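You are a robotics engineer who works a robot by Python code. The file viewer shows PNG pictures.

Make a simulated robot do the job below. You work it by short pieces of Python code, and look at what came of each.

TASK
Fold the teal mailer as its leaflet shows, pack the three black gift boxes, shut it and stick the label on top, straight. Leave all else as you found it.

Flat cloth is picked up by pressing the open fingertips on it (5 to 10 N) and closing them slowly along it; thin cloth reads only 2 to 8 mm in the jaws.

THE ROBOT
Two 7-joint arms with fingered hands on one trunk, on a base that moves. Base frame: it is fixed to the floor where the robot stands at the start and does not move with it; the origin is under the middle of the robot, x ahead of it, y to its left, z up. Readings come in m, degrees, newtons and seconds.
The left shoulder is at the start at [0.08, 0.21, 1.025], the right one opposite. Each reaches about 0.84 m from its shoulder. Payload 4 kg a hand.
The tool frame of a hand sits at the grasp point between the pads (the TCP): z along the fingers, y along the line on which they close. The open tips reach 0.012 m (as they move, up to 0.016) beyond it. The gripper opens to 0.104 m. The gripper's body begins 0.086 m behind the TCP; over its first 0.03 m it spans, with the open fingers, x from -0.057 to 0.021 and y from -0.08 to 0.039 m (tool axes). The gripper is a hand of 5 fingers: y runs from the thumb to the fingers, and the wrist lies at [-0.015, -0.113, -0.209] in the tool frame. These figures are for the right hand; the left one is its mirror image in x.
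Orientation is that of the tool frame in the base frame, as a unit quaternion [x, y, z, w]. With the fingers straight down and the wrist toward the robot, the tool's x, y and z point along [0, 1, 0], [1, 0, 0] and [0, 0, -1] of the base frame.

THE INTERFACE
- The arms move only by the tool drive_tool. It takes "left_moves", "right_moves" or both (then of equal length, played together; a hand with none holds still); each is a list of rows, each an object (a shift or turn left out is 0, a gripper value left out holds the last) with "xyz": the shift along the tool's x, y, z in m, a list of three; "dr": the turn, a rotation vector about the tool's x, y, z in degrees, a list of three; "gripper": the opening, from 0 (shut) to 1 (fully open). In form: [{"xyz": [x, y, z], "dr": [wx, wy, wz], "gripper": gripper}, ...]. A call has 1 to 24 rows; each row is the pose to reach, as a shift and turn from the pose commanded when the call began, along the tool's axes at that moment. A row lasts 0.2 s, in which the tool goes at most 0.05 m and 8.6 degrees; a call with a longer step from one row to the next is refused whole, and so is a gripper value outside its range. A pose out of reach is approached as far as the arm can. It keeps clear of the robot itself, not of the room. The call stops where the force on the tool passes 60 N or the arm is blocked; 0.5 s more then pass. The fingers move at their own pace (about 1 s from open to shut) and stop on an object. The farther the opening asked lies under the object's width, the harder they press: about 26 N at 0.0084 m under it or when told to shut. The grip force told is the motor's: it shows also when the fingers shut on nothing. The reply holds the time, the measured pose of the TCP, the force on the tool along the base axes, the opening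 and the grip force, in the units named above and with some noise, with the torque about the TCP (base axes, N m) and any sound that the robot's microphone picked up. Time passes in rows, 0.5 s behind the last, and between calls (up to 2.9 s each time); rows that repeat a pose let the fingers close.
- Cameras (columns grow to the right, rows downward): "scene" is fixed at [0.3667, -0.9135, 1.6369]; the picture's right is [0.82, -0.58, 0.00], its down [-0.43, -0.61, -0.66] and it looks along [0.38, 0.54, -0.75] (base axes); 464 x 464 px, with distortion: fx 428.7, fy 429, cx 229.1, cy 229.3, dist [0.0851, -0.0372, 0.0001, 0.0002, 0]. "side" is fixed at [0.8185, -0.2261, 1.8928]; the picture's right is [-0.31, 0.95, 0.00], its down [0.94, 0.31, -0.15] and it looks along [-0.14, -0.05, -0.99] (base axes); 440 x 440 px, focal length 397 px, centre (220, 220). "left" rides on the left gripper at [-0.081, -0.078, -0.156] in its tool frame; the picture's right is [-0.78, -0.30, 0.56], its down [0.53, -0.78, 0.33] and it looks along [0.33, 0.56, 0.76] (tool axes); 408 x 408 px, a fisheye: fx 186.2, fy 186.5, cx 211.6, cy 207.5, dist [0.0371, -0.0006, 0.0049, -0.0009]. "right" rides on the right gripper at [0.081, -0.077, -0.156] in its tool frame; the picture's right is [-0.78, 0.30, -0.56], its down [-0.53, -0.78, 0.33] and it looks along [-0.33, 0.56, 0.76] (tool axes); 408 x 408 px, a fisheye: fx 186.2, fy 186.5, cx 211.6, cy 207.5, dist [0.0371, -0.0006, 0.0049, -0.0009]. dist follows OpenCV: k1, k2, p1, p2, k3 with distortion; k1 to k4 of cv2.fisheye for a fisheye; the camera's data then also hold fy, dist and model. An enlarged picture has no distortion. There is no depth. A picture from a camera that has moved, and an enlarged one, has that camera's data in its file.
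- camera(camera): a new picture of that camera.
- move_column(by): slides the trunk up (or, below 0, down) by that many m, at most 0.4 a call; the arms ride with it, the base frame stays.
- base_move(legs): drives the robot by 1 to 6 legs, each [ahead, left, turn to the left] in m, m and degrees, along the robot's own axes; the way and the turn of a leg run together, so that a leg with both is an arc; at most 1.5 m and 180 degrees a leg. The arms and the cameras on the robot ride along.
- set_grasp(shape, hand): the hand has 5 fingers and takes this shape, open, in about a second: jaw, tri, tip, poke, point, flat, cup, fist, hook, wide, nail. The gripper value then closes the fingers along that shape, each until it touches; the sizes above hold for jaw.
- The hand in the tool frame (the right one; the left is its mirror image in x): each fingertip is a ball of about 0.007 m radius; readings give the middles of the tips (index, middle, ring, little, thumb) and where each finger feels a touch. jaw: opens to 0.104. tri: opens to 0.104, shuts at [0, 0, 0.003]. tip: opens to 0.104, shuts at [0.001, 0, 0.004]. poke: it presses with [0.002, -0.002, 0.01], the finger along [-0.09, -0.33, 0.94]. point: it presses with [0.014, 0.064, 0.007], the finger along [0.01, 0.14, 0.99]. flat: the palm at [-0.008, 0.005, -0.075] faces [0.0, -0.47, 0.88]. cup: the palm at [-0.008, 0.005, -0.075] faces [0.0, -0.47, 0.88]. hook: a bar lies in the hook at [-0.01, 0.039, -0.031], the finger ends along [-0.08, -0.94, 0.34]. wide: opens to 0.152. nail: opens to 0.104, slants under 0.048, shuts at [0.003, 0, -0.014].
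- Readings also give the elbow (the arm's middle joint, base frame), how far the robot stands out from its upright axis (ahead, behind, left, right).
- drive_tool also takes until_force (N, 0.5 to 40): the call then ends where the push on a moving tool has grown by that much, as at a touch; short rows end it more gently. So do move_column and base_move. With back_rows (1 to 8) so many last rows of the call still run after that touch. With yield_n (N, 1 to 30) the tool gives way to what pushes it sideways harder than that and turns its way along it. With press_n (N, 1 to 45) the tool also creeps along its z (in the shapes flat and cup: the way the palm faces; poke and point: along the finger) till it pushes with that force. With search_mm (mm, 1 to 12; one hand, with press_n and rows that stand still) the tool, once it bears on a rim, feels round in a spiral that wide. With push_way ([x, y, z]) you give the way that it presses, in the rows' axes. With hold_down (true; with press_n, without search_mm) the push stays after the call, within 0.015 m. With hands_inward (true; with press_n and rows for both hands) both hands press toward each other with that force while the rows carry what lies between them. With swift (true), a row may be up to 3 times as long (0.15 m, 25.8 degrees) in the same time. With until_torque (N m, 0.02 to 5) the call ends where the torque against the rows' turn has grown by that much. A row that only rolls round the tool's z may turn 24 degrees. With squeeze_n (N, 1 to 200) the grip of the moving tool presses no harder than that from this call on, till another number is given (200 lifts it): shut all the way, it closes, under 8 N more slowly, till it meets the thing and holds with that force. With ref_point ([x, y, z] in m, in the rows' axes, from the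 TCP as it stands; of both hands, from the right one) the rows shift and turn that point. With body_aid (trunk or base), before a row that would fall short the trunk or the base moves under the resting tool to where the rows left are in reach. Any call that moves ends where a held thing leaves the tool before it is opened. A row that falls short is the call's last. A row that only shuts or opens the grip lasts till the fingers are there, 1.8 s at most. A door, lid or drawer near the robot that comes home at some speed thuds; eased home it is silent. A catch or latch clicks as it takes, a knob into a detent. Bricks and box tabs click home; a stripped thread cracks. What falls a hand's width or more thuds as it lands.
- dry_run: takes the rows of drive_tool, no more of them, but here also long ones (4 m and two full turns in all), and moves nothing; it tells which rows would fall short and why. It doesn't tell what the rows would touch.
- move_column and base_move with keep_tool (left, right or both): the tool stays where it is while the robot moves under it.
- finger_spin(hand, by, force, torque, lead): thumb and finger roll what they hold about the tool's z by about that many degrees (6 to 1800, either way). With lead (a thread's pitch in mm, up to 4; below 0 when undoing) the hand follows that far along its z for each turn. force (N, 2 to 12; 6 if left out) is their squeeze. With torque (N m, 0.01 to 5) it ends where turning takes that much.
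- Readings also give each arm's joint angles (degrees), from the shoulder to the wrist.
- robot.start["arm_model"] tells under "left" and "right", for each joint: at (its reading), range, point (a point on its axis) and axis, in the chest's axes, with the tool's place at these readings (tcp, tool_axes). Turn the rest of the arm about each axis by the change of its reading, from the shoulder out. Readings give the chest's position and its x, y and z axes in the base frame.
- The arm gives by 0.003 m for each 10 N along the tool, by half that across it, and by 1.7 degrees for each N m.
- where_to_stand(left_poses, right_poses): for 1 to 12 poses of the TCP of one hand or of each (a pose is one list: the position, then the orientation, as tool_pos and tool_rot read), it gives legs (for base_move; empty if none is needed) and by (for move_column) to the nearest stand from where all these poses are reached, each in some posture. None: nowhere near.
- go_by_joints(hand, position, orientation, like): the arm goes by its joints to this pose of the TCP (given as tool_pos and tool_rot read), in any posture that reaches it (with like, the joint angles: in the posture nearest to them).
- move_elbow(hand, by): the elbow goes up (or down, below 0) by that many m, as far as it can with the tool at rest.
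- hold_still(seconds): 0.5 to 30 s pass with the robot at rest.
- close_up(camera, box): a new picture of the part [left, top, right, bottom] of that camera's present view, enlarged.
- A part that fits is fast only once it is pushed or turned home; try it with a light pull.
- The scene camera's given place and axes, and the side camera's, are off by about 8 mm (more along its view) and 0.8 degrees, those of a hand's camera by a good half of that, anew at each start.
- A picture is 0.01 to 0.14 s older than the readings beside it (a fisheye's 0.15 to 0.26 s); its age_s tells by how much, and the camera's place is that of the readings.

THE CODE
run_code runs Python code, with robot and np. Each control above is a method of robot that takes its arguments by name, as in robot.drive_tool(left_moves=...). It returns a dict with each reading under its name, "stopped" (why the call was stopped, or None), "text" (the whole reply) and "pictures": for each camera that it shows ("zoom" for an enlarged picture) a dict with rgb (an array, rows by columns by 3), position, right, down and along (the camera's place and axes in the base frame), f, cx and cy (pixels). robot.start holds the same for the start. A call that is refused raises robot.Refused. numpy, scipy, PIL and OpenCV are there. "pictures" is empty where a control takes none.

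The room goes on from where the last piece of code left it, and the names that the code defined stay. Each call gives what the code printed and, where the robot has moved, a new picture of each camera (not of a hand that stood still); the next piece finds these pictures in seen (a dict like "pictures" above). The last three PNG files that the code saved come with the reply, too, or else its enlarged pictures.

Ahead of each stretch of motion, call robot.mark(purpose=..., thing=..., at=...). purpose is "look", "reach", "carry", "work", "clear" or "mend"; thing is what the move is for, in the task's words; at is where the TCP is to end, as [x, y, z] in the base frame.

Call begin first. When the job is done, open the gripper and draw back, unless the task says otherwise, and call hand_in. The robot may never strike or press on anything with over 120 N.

Request:
begin()

```text
The code runs in /workdir/runs/start0.
time: 0.0
left_tool_pos: [0.4623, -0.0655, 0.9806]
left_tool_rot: [0.707, 0.707, 0.0, -0.001]
left_force: [-0.7, 0.1, 0.1]
left_ft_torque: [0.01, -0.02, 0.0]
left_opening: 0.1036
left_finger_force: 0.0
left_shape: jaw
left_fingertips: [[-0.0053, 0.0586, 0.0026], [0.011, 0.0589, 0.0041], [0.0282, 0.0604, -0.0001], [0.0426, 0.0569, -0.0185], [0.0011, -0.0592, 0.0027]]
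left_joint angles: [-59.2, 72.8, 20.2, 87.5, -52.5, -115.3, 6.2]
left_elbow: [0.2188, -0.0352, 0.918]
right_tool_pos: [0.3358, -0.4465, 0.9482]
right_tool_rot: [0.707, 0.707, -0.001, -0.001]
right_force: [0.3, -0.3, -1.2]
right_ft_torque: [-0.02, 0.02, 0.0]
right_opening: 0.1036
right_finger_force: 0.0
right_shape: jaw
right_fingertips: [[0.005, 0.0586, 0.0033], [-0.0114, 0.0591, 0.0051], [-0.0278, 0.0587, -0.0007], [-0.0431, 0.0575, -0.0187], [0.0006, -0.0584, 0.0015]]
right_joint angles: [86.7, 66.8, -29.4, 109.0, 75.9, -115.3, 0.0]
right_elbow: [0.0853, -0.4813, 0.891]
trunk travel left (down, up): [-0.4, 0.44]
robot x, y, heading: [0.001, -0.0012, 0.1]
stands out: [0.538, 0.27, 0.296, 0.546]
chest position: [0.0014, -0.002, 1.024]
chest axes: [[1.0, 0.0, -0.0018], [0.0, 1.0, 0.0021], [0.0018, -0.0021, 1.0]]
at 0 s; pictures: scene, right, left, side
```

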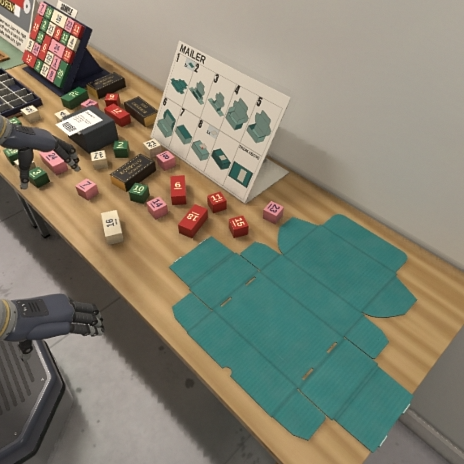

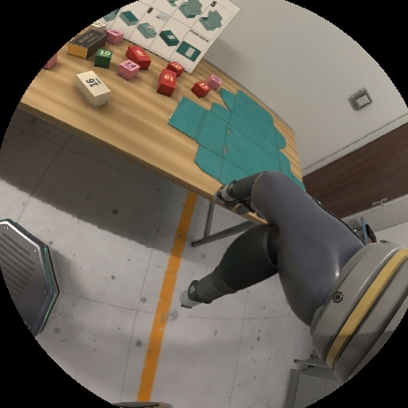

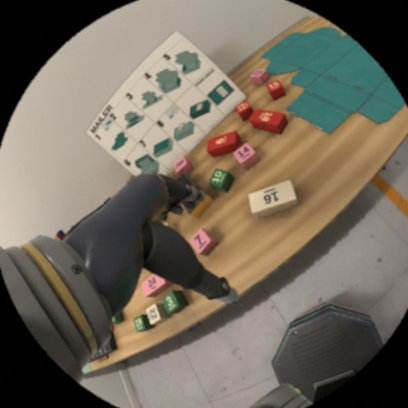

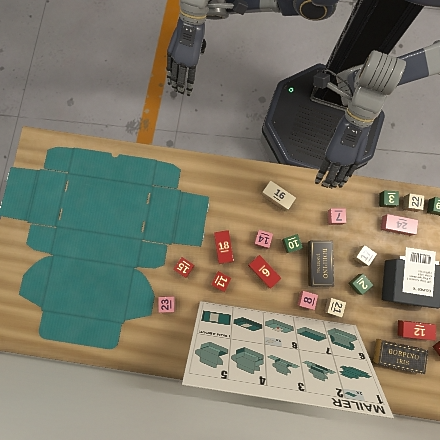

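```python
from PIL import Image
import cv2
print(robot.start.keys())
print({k:v for k,v in robot.start['pictures']['scene'].items() if k!='rgb'})
print({k:v for k,v in robot.start['pictures']['side'].items() if k!='rgb'})
print(robot.start['arm_model'])
def zoom(cam, box, name=None, scale=None):
    r = robot.close_up(camera=cam, box=box)
    p = r['pictures']['zoom']
    if name: Image.fromarray(p['rgb']).save(name)
    return p
p=zoom('scene',[145,35,300,205],'a.png'); print(p['rgb'].shape, {k:v for k,v in p.items() if k!='rgb'})
p=zoom('scene',[150,40,230,120],'b.png')
p=zoom('scene',[210,65,290,145],'c.png')
```

```text
dict_keys(['stopped', 'text', 'time', 'left_tool_pos', 'left_tool_rot', 'left_force', 'left_ft_torque', 'left_opening', 'left_finger_force', 'left_shape', 'left_fingertips', 'left_joint angles', 'left_elbow', 'right_tool_pos', 'right_tool_rot', 'right_force', 'right_ft_torque', 'right_opening', 'right_finger_force', 'right_shape', 'right_fingertips', 'right_joint angles', 'right_elbow', 'trunk travel left (down, up)', 'robot x, y, heading', 'stands out', 'chest position', 'chest axes', 'pictures', 'arm_model'])
{'position': array([ 0.3667, -0.9135,  1.6369]), 'right': array([ 0.818 , -0.5752,  0.    ]), 'down': array([-0.4321, -0.6144, -0.6601]), 'along': array([ 0.3797,  0.54  , -0.7512]), 'f': 428.7, 'cx': 229.1, 'cy': 229.3, 'fy': 429.0, 'dist': array([ 0.0851, -0.0372,  0.0001,  0.0002,  0.    ]), 'model': 'radial', 'age_s': 0.023}
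{'position': array([ 0.8185, -0.2261,  1.8928]), 'right': array([-0.3106,  0.9505,  0.    ]), 'down': array([ 0.9395,  0.307 , -0.1523]), 'along': array([-0.1447, -0.0473, -0.9883]), 'f': 396.8, 'cx': 220.0, 'cy': 220.0, 'age_s': 0.038}
{'left': {'at': [-59.2, 72.81, 20.21, 87.5, -52.49, -115.32, 6.22], 'range': [[-107.0, 107.0], [-66.0, 124.0], [-147.0, 147.0], [2.0, 147.0], [-164.0, 164.0], [-115.0, 115.0], [-172.0, 172.0]], 'point': [[0.078, 0.2123, 0.0698], [0.0781, 0.2121, -0.0002], [0.1222, 0.1382, -0.0266], [0.2163, -0.0331, -0.106], [0.2509, -0.0258, -0.0145], [0.3443, -0.0452, 0.1658], [0.3866, -0.0454, 0.11]], 'axis': [[-0.0018, 0.0021, 1.0], [-0.859, -0.512, -0.0005], [-0.4897, 0.8212, 0.2929], [-0.7544, -0.5675, 0.3299], [-0.4581, 0.0952, -0.8838], [-0.0863, -0.9943, -0.0623], [-0.6038, 0.0025, 0.7971]], 'slides': [False, False, False, False, False, False, False], 'tcp': [0.4583, -0.0609, -0.0431], 'tool_axes': [[0.0, 1.0, -0.0031], [1.0, 0.0, 0.0025], [0.0025, -0.0031, -1.0]]}, 'right': {'at': [86.74, 66.8, -29.38, 108.98, 75.91, -115.3, -0.02], 'range': [[-107.0, 107.0], [-66.0, 124.0], [-147.0, 147.0], [2.0, 147.0], [-164.0, 164.0], [-115.0, 115.0], [-172.0, 172.0]], 'point': [[0.078, -0.2077, 0.0707], [0.0781, -0.2079, 0.0007], [0.0829, -0.2905, -0.0346], [0.0839, -0.4772, -0.133], [0.124, -0.4575, -0.0457], [0.2185, -0.457, 0.1351], [0.2607, -0.4572, 0.0793]], 'axis': [[0.0018, -0.0021, -1.0], [-0.9984, -0.0569, -0.0017], [0.053, -0.9184, -0.392], [-0.8598, -0.2416, 0.4499], [0.463, 0.0026, 0.8863], [-0.0005, -1.0, 0.0032], [0.6035, -0.0029, -0.7974]], 'slides': [False, False, False, False, False, False, False], 'tcp': [0.3324, -0.4427, -0.0739], 'tool_axes': [[0.0003, 1.0, -0.0034], [1.0, -0.0003, 0.0021], [0.0021, -0.0034, -1.0]]}}
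(464, 464, 3) {'position': array([ 0.3667, -0.9135,  1.6369]), 'right': array([ 0.818 , -0.5752,  0.    ]), 'down': array([-0.4321, -0.6144, -0.6601]), 'along': array([ 0.3797,  0.54  , -0.7512]), 'f': 1191.2, 'cx': 250.0, 'cy': 531.2, 'age_s': 0.023}
at 0 s; pictures: a.png, b.png, c.png
```

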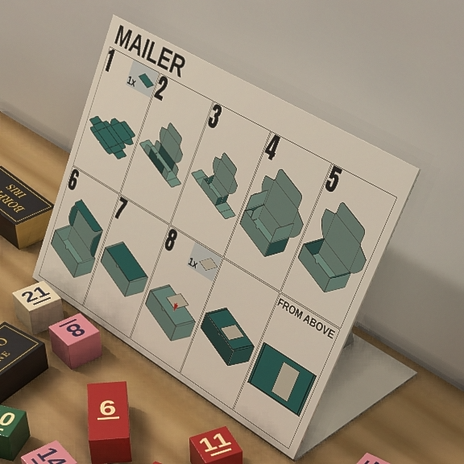

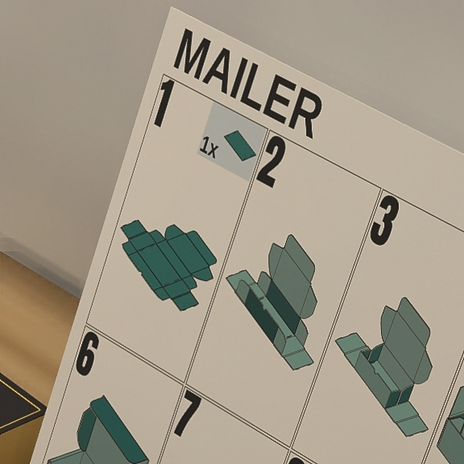

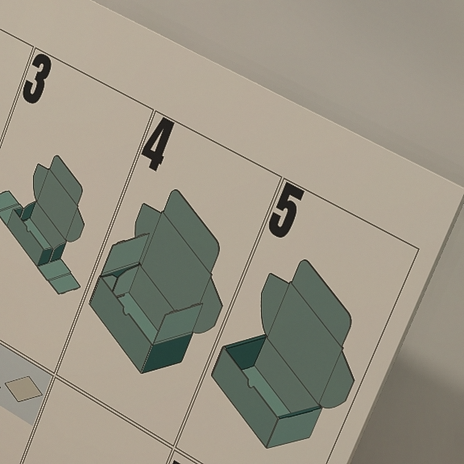

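```python
def proj(p, P):
    P=np.atleast_2d(np.asarray(P,float))-p['position']
    x=P@p['right']; y=P@p['down']; z=P@p['along']
    a=x/z; b=y/z
    fx=p['f']; fy=p.get('fy',fx)
    m=p.get('model')
    if m=='radial':
        k=p['dist']; r2=a*a+b*b; s=1+k[0]*r2+k[1]*r2**2+k[4]*r2**3
        a2=a*s+2*k[2]*a*b+k[3]*(r2+2*a*a); b2=b*s+k[2]*(r2+2*b*b)+2*k[3]*a*b
        a,b=a2,b2
    elif m is not None:
        k=p['dist']; r=np.hypot(x,y); th=np.arctan2(r,z); td=th*(1+k[0]*th**2+k[1]*th**4+k[2]*th**6+k[3]*th**8)
        a=td*x/np.maximum(r,1e-9); b=td*y/np.maximum(r,1e-9)
    return np.stack([fx*a+p['cx'], fy*b+p['cy']],-1)
def ray(p, uv):
    u,v=uv; fx=p['f']; fy=p.get('fy',fx)
    a=(u-p['cx'])/fx; b=(v-p['cy'])/fy
    m=p.get('model')
    if m=='radial':
        q=cv2.undistortPoints(np.array([[[a,b]]],float),np.eye(3),np.array(p['dist']))[0,0]; d=np.array([q[0],q[1],1])
    elif m is not None:
        k=p['dist']; td=np.hypot(a,b); th=td
        for _ in range(20): th=td/(1+k[0]*th**2+k[1]*th**4+k[2]*th**6+k[3]*th**8)
        d=np.array([np.sin(th)*a/max(td,1e-9),np.sin(th)*b/max(td,1e-9),np.cos(th)])
    else: d=np.array([a,b,1])
    d=d[0]*p['right']+d[1]*p['down']+d[2]*p['along']
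    return d/np.linalg.norm(d)
def onz(p,uv,z):
    d=ray(p,uv); t=(z-p['position'][2])/d[2]; return p['position']+t*d
def tri(obs):
    A=np.zeros((3,3)); b=np.zeros(3)
    for p,uv in obs:
        d=ray(p,uv); M=np.eye(3)-np.outer(d,d); A+=M; b+=M@p['position']
    X=np.linalg.solve(A,b)
    res=[np.linalg.norm(np.cross(X-p['position'],ray(p,uv))) for p,uv in obs]
    return X,res
S=robot.start['pictures']
# leaflet corners
pa=zoom('scene',[145,35,300,205])
src=np.float32([[112,15],[419,168],[298,458],[33,275]])
W,H=1800,1300
Hm=cv2.getPerspectiveTransform(np.float32([[0,0],[W,0],[W,H],[0,H]]),src)
uu,vv=np.meshgrid(np.arange(W),np.arange(H))
q=np.stack([uu,vv,np.ones_like(uu)],-1)@Hm.T; q=q[...,:2]/q[...,2:]
a=(q[...,0]-pa['cx'])/pa['f']; b=(q[...,1]-pa['cy'])/pa['f']
out=np.zeros((H,W,3),np.uint8)
for x0 in range(140,300,55):
    for y0 in range(30,205,55):
        pz=zoom('scene',[x0,y0,x0+70,y0+70])
        mx=(a*pz['f']+pz['cx']).astype(np.float32); my=(b*pz['f']+pz['cy']).astype(np.float32)
        im=cv2.remap(pz['rgb'],mx,my,cv2.INTER_CUBIC)
        m=(mx>2)&(mx<460)&(my>2)&(my<460)
        out[m]=im[m]
Image.fromarray(out[100:720]).save('a.png'); Image.fromarray(out[680:]).save('b.png')
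```

```text
at 0 s; pictures: a.png, b.png
```

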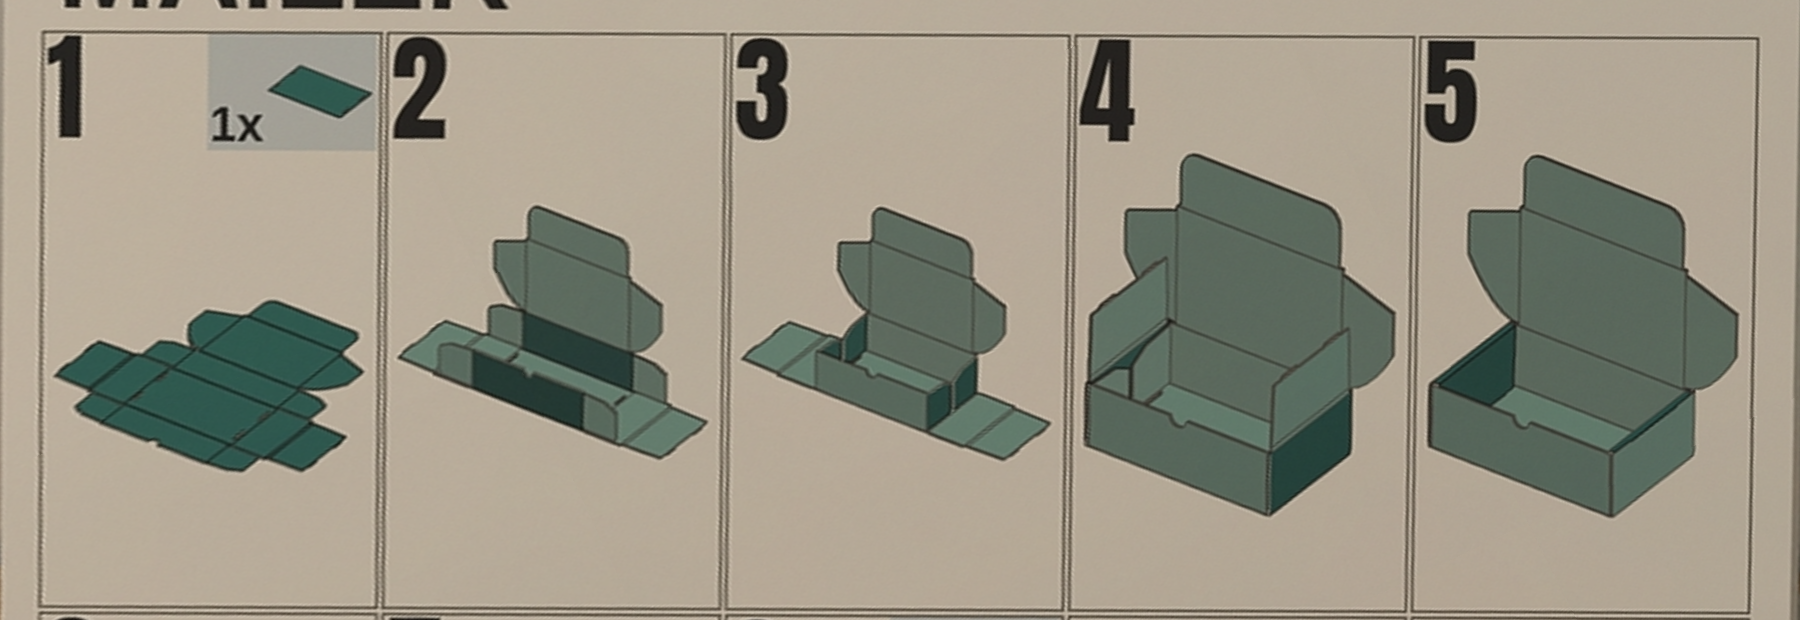

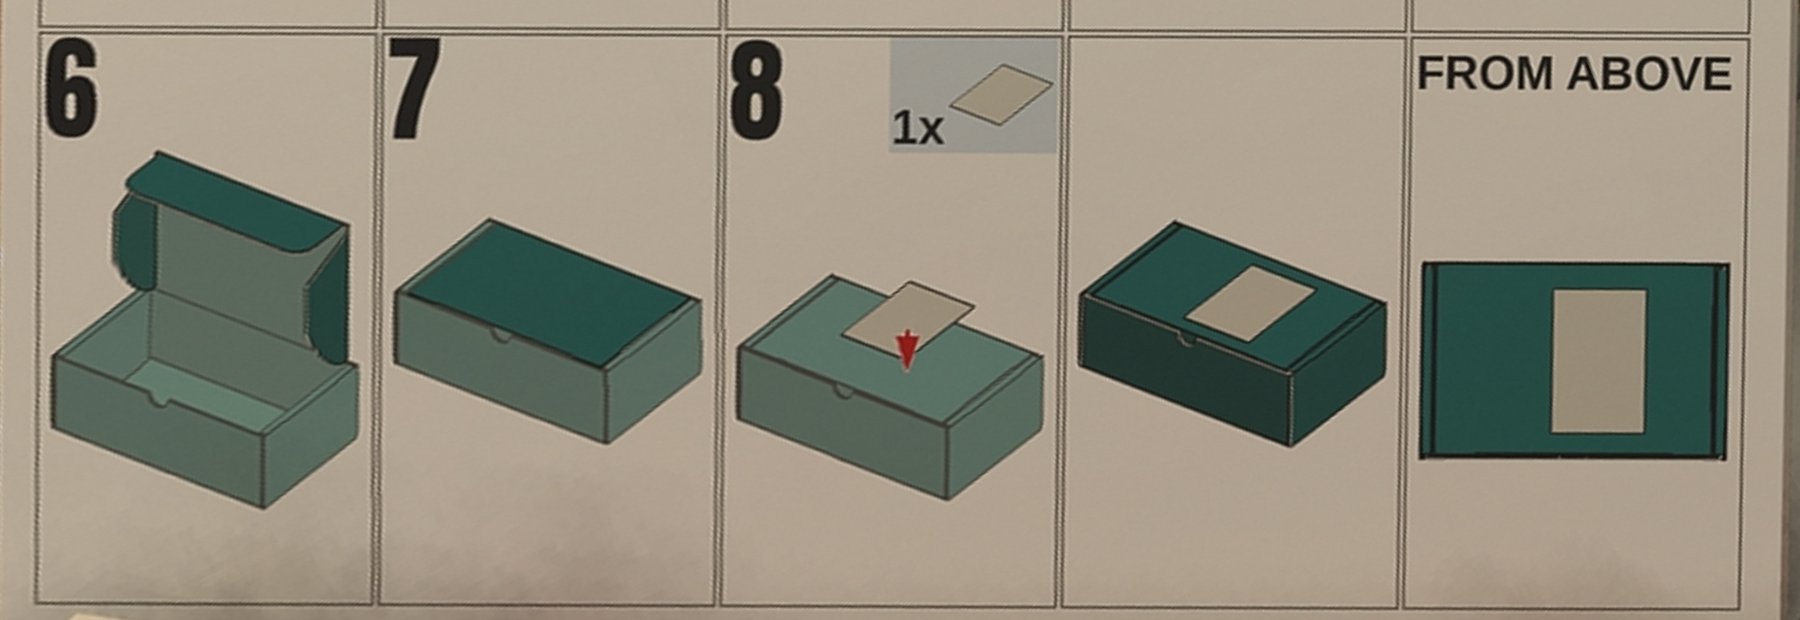

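```python
p1=zoom('side',[0,135,220,355]); Image.fromarray(p1['rgb']).resize((1100,1100),Image.BICUBIC).save('a.png')
p2=zoom('scene',[165,200,425,460]); Image.fromarray(p2['rgb']).resize((1100,1100),Image.BICUBIC).save('b.png')
p3=zoom('scene',[0,20,190,210]); Image.fromarray(p3['rgb']).resize((1100,1100),Image.BICUBIC).save('c.png')
```

```text
at 0 s; pictures: a.png, b.png, c.png
```

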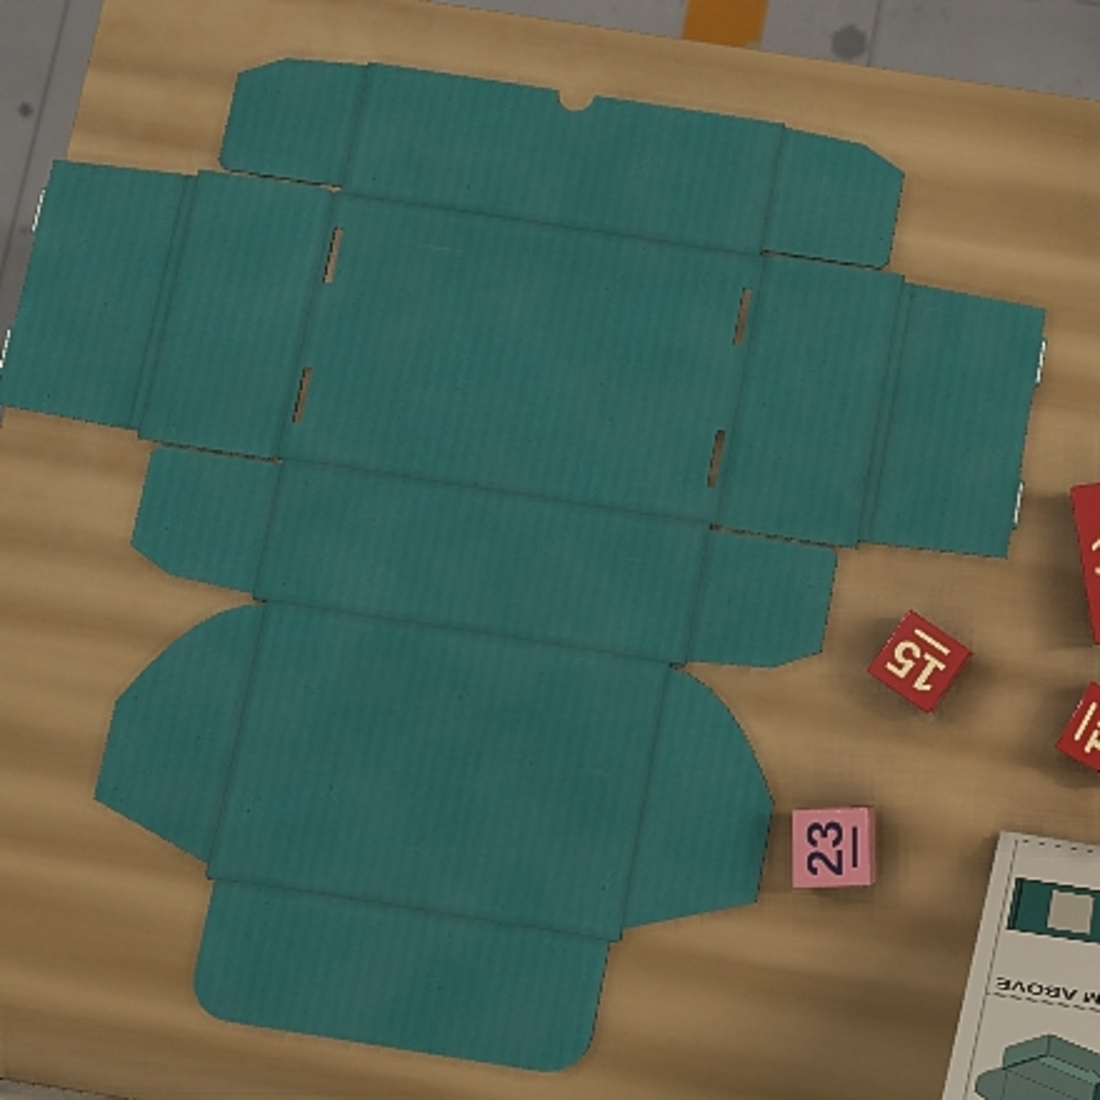

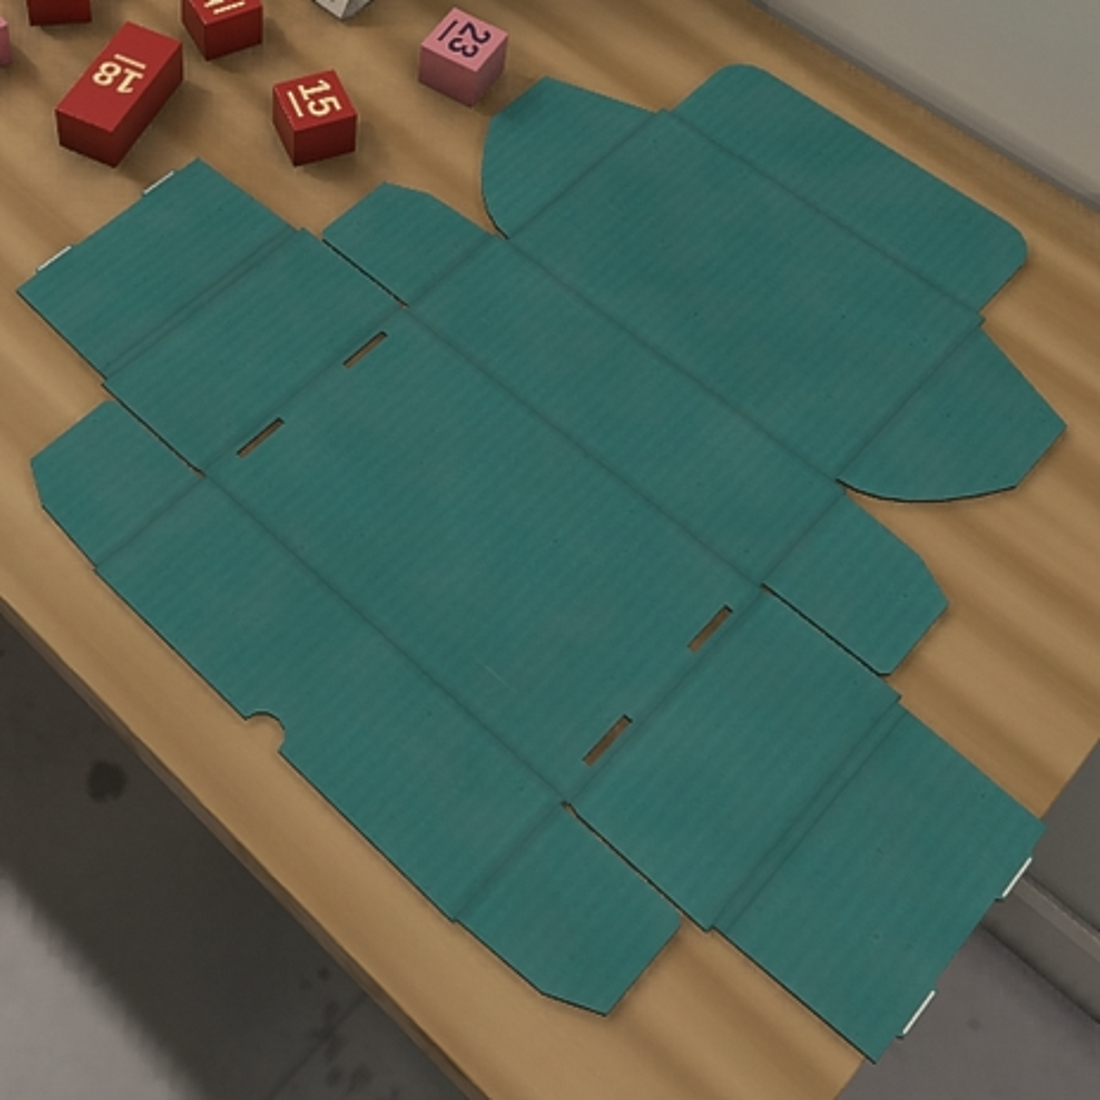

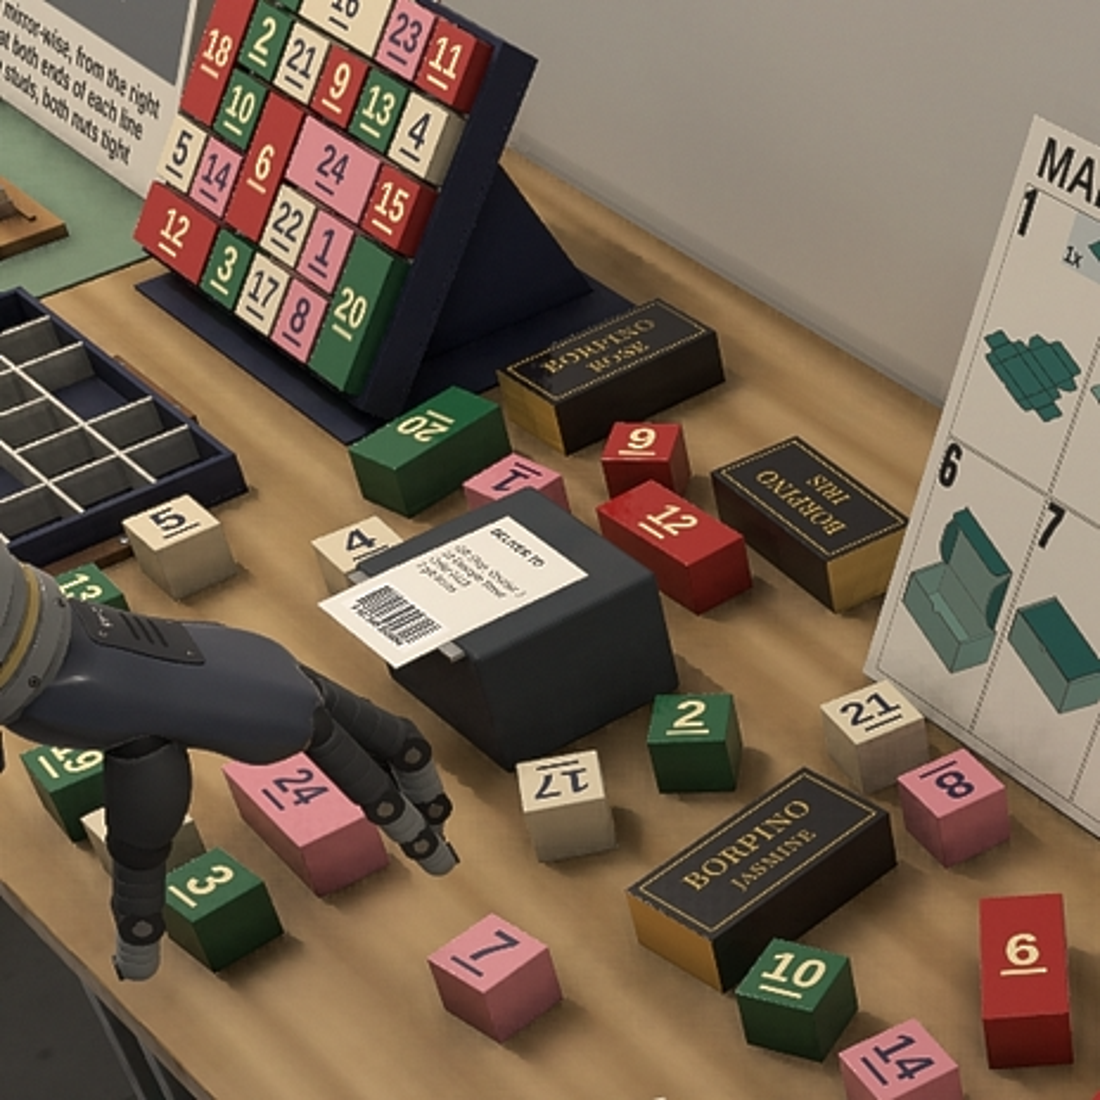

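```python
np.set_printoptions(precision=4,suppress=True,linewidth=160)
k=440/1100; k2=464/1100
def u1(u,v): return ((u+.5)*k-.5,(v+.5)*k-.5)
def u2(u,v): return ((u+.5)*k2-.5,(v+.5)*k2-.5)
pairs={'FL':((763,253),(204,475)),'FR':((340,187),(565,803)),'BL':((711,526),(405,305)),'BR':((281,460),(763,586)),
'FWL':((784,124),(95,570)),'FWR':((369,63),(454,920)),'IL_f':((1046,310),(17,291)),'IL_b':((1007,557),(198,157)),
'IR_f':((54,160),(875,1061)),'LidL':((621,940),(664,109)),'LidR':((207,878),(985,320)),'flapR':((95,798),(1066,426)),'flapL':((757,901),(545,77)),
'HL':((672,665),(507,238)),'HR':((265,601),(838,481)),'OL_f':((904,276),(103,385)),'OL_b':((857,548),(301,228)),'OR_f':((199,170),(709,931)),'OR_b':((139,438),(901,696))}
P={}
for n,(a,b) in pairs.items():
    X,res=tri([(p1,u1(*a)),(p2,u2(*b))]); P[n]=X; print(n,X,np.round(res,4))
print(p1['rgb'].shape)
```

```text
FL [ 0.6228 -0.4888  0.8026] [0.0018 0.0018]
FR [ 0.6616 -0.7274  0.8064] [0.002 0.002]
BL [ 0.7762 -0.4635  0.802 ] [0.0033 0.0033]
BR [ 0.8158 -0.7017  0.8034] [0.0033 0.0033]
FWL [ 0.5481 -0.5027  0.8028] [0.0018 0.0018]
FWR [ 0.5883 -0.7385  0.8059] [0.0022 0.0022]
IL_f [ 0.6035 -0.3274  0.7984] [0.0018 0.0018]
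IL_b [ 0.7422 -0.3037  0.7987] [0.0023 0.0023]
IR_f [ 0.6964 -0.8846  0.808 ] [0.0035 0.0035]
LidL [ 1.0011 -0.4346  0.7959] [0.0037 0.0037]
LidR [ 1.0385 -0.6562  0.7981] [0.0052 0.0052]
flapR [ 1.0173 -0.7281  0.8014] [0.0053 0.0053]
flapL [ 0.959  -0.372   0.7957] [0.0038 0.0038]
HL [ 0.8547 -0.4584  0.7996] [0.0032 0.0032]
HR [ 0.891  -0.6813  0.8025] [0.0035 0.0035]
OL_f [ 0.61   -0.4095  0.7993] [0.0019 0.0019]
OL_b [ 0.7623 -0.3835  0.7983] [0.0034 0.0034]
OR_f [ 0.6766 -0.8063  0.8061] [0.0027 0.0027]
OR_b [ 0.8286 -0.7807  0.8036] [0.0036 0.0036]
(440, 440, 3)
at 0 s; pictures: none, as the robot has not moved
```

```python
from PIL import ImageDraw
def ortho(cam, org, ex, ey, xr, yr, z, res=0.0008, tile=110, grid=0.05, name=None, pics=None):
    # picture: up = +ex (forward), left = +ey
    xs=np.arange(xr[1],xr[0],-res); ys=np.arange(yr[1],yr[0],-res)
    X,Y=np.meshgrid(xs,ys,indexing='ij')
    Pw=np.array([org[0],org[1],0])+X[...,None]*ex+Y[...,None]*ey; Pw[...,2]=z
    out=np.zeros(X.shape+(3,),np.uint8)
    if pics is None:
        full=robot.camera(camera=cam)['pictures'][cam]
        N=full['rgb'].shape[0]
        uv=proj(full,Pw.reshape(-1,3)); ok=(uv>0).all(1)&(uv<N).all(1)
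        lo=uv[ok].min(0); hi=uv[ok].max(0)
        pics=[full]
        for x0 in np.arange(lo[0],hi[0],tile-8):
            for y0 in np.arange(lo[1],hi[1],tile-8):
                a=int(min(x0,N-tile)); b=int(min(y0,N-tile))
                pics.append(zoom(cam,[a,b,a+tile,b+tile]))
    for pz in pics:
        pz=fix(cam,pz)
        uv=proj(pz,Pw.reshape(-1,3)).reshape(X.shape+(2,)).astype(np.float32)
        im=cv2.remap(pz['rgb'],uv[...,0],uv[...,1],cv2.INTER_CUBIC)
        n=pz['rgb'].shape
        m=(uv[...,0]>1)&(uv[...,0]<n[1]-2)&(uv[...,1]>1)&(uv[...,1]<n[0]-2)
        out[m]=im[m]
    I=Image.fromarray(out); d=ImageDraw.Draw(I)
    if grid:
        for gx in np.arange(np.ceil(xr[0]/grid)*grid,xr[1],grid):
            r=(xr[1]-gx)/res; d.text((2,r),'%.2f'%gx,fill=(255,255,0))
            for gy in np.arange(np.ceil(yr[0]/grid)*grid,yr[1],grid):
                c=(yr[1]-gy)/res; d.line([c-3,r,c+3,r],fill=(255,255,0)); d.line([c,r-3,c,r+3],fill=(255,255,0))
        for gy in np.arange(np.ceil(yr[0]/grid)*grid,yr[1],grid):
            c=(yr[1]-gy)/res; d.text((c,2),'%.2f'%gy,fill=(255,255,0))
    if name: I.save(name)
    return I
CAL={}
def fix(cam,p):
    if cam not in CAL or p.get('fixed'): return p
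    Rm,t=CAL[cam]; q=dict(p); q['fixed']=True
    q['position']=p['position']+t
    for k_ in ('right','down','along'): q[k_]=Rm@p[k_]
    return q
EX=np.array([1.,0,0]); EY=np.array([0,1.,0]); EZ=np.array([0,0,1.])
ortho('side',(0,0),EX,EY,(0.3,1.2),(-1.0,0.4),0.80,res=0.001,name='a.png',grid=0.1)
ortho('scene',(0,0),EX,EY,(0.3,1.2),(-1.0,0.5),0.80,res=0.001,name='b.png',grid=0.1)
Image.fromarray(zoom('side',[130,0,440,220])['rgb']).resize((1000,1000)).save('c.png')
```

```text
at 0 s; pictures: a.png, b.png, c.png
```

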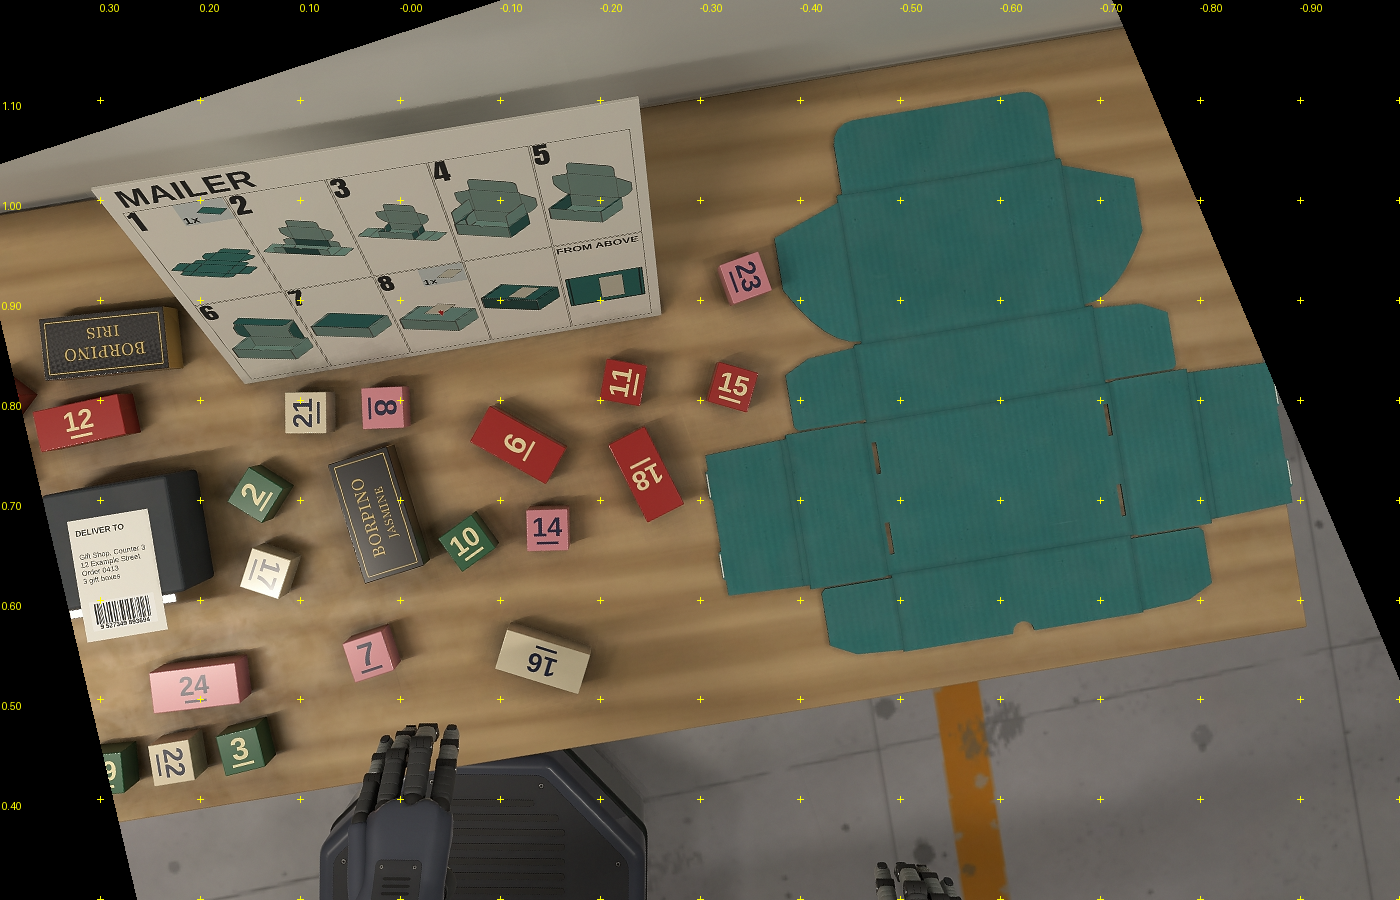

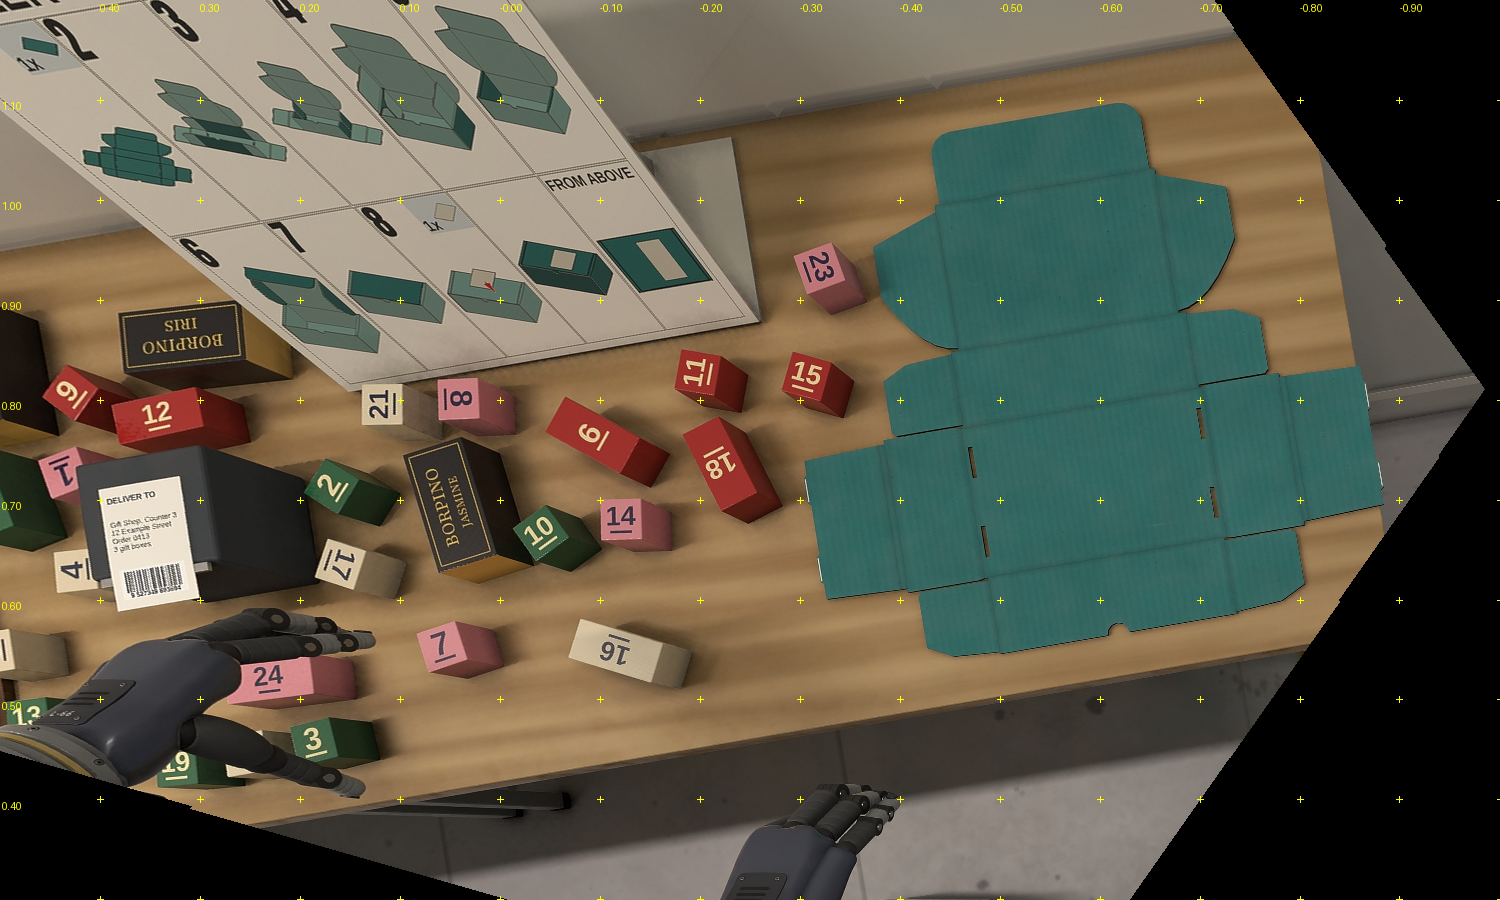

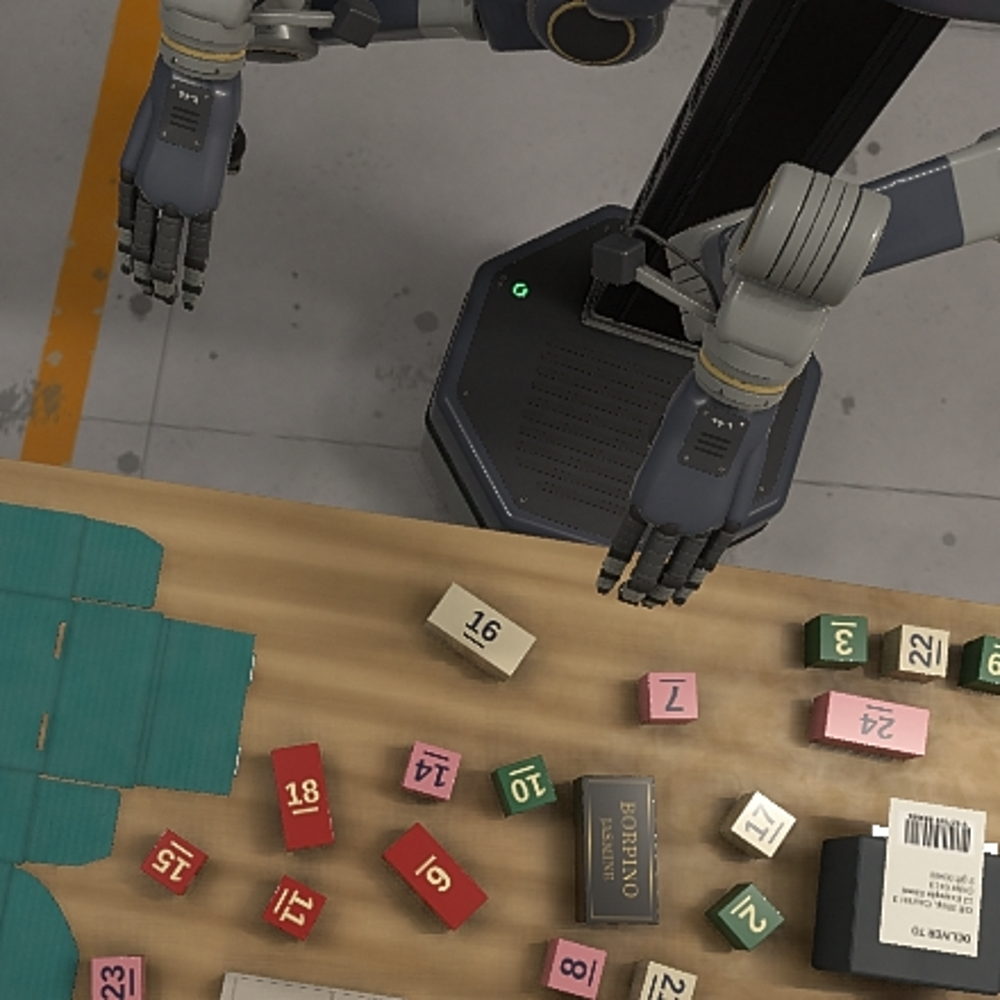

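```python
def sv(p,name,s=2):
    n=p['rgb'].shape; Image.fromarray(p['rgb']).resize((int(n[1]*s),int(n[0]*s)),Image.BICUBIC).save(name)
zs1=zoom('scene',[0,260,115,375]); zs2=zoom('scene',[0,105,95,200])
Image.fromarray(np.hstack([zs1['rgb'],zs2['rgb']])).resize((1856,928),Image.BICUBIC).save('a.png')
zd1=zoom('side',[140,20,220,100]); zd2=zoom('side',[300,115,380,195])
Image.fromarray(np.hstack([zd1['rgb'],zd2['rgb']])).resize((1760,880),Image.BICUBIC).save('b.png')
zr=zoom('right',[150,120,350,320]); zl=zoom('left',[100,140,280,320])
Image.fromarray(np.hstack([zr['rgb'],zl['rgb']])).resize((1632,816),Image.BICUBIC).save('c.png')
print(onz(S['right'],(192,245),0),onz(S['right'],(206,235),0),onz(S['right'],(250,222),0))
```

```text
[ 0.7098 -0.8133  0.    ] [ 0.8313 -0.8858  0.    ] [ 1.1707 -1.2513  0.    ]
at 0 s; pictures: a.png, b.png, c.png
```

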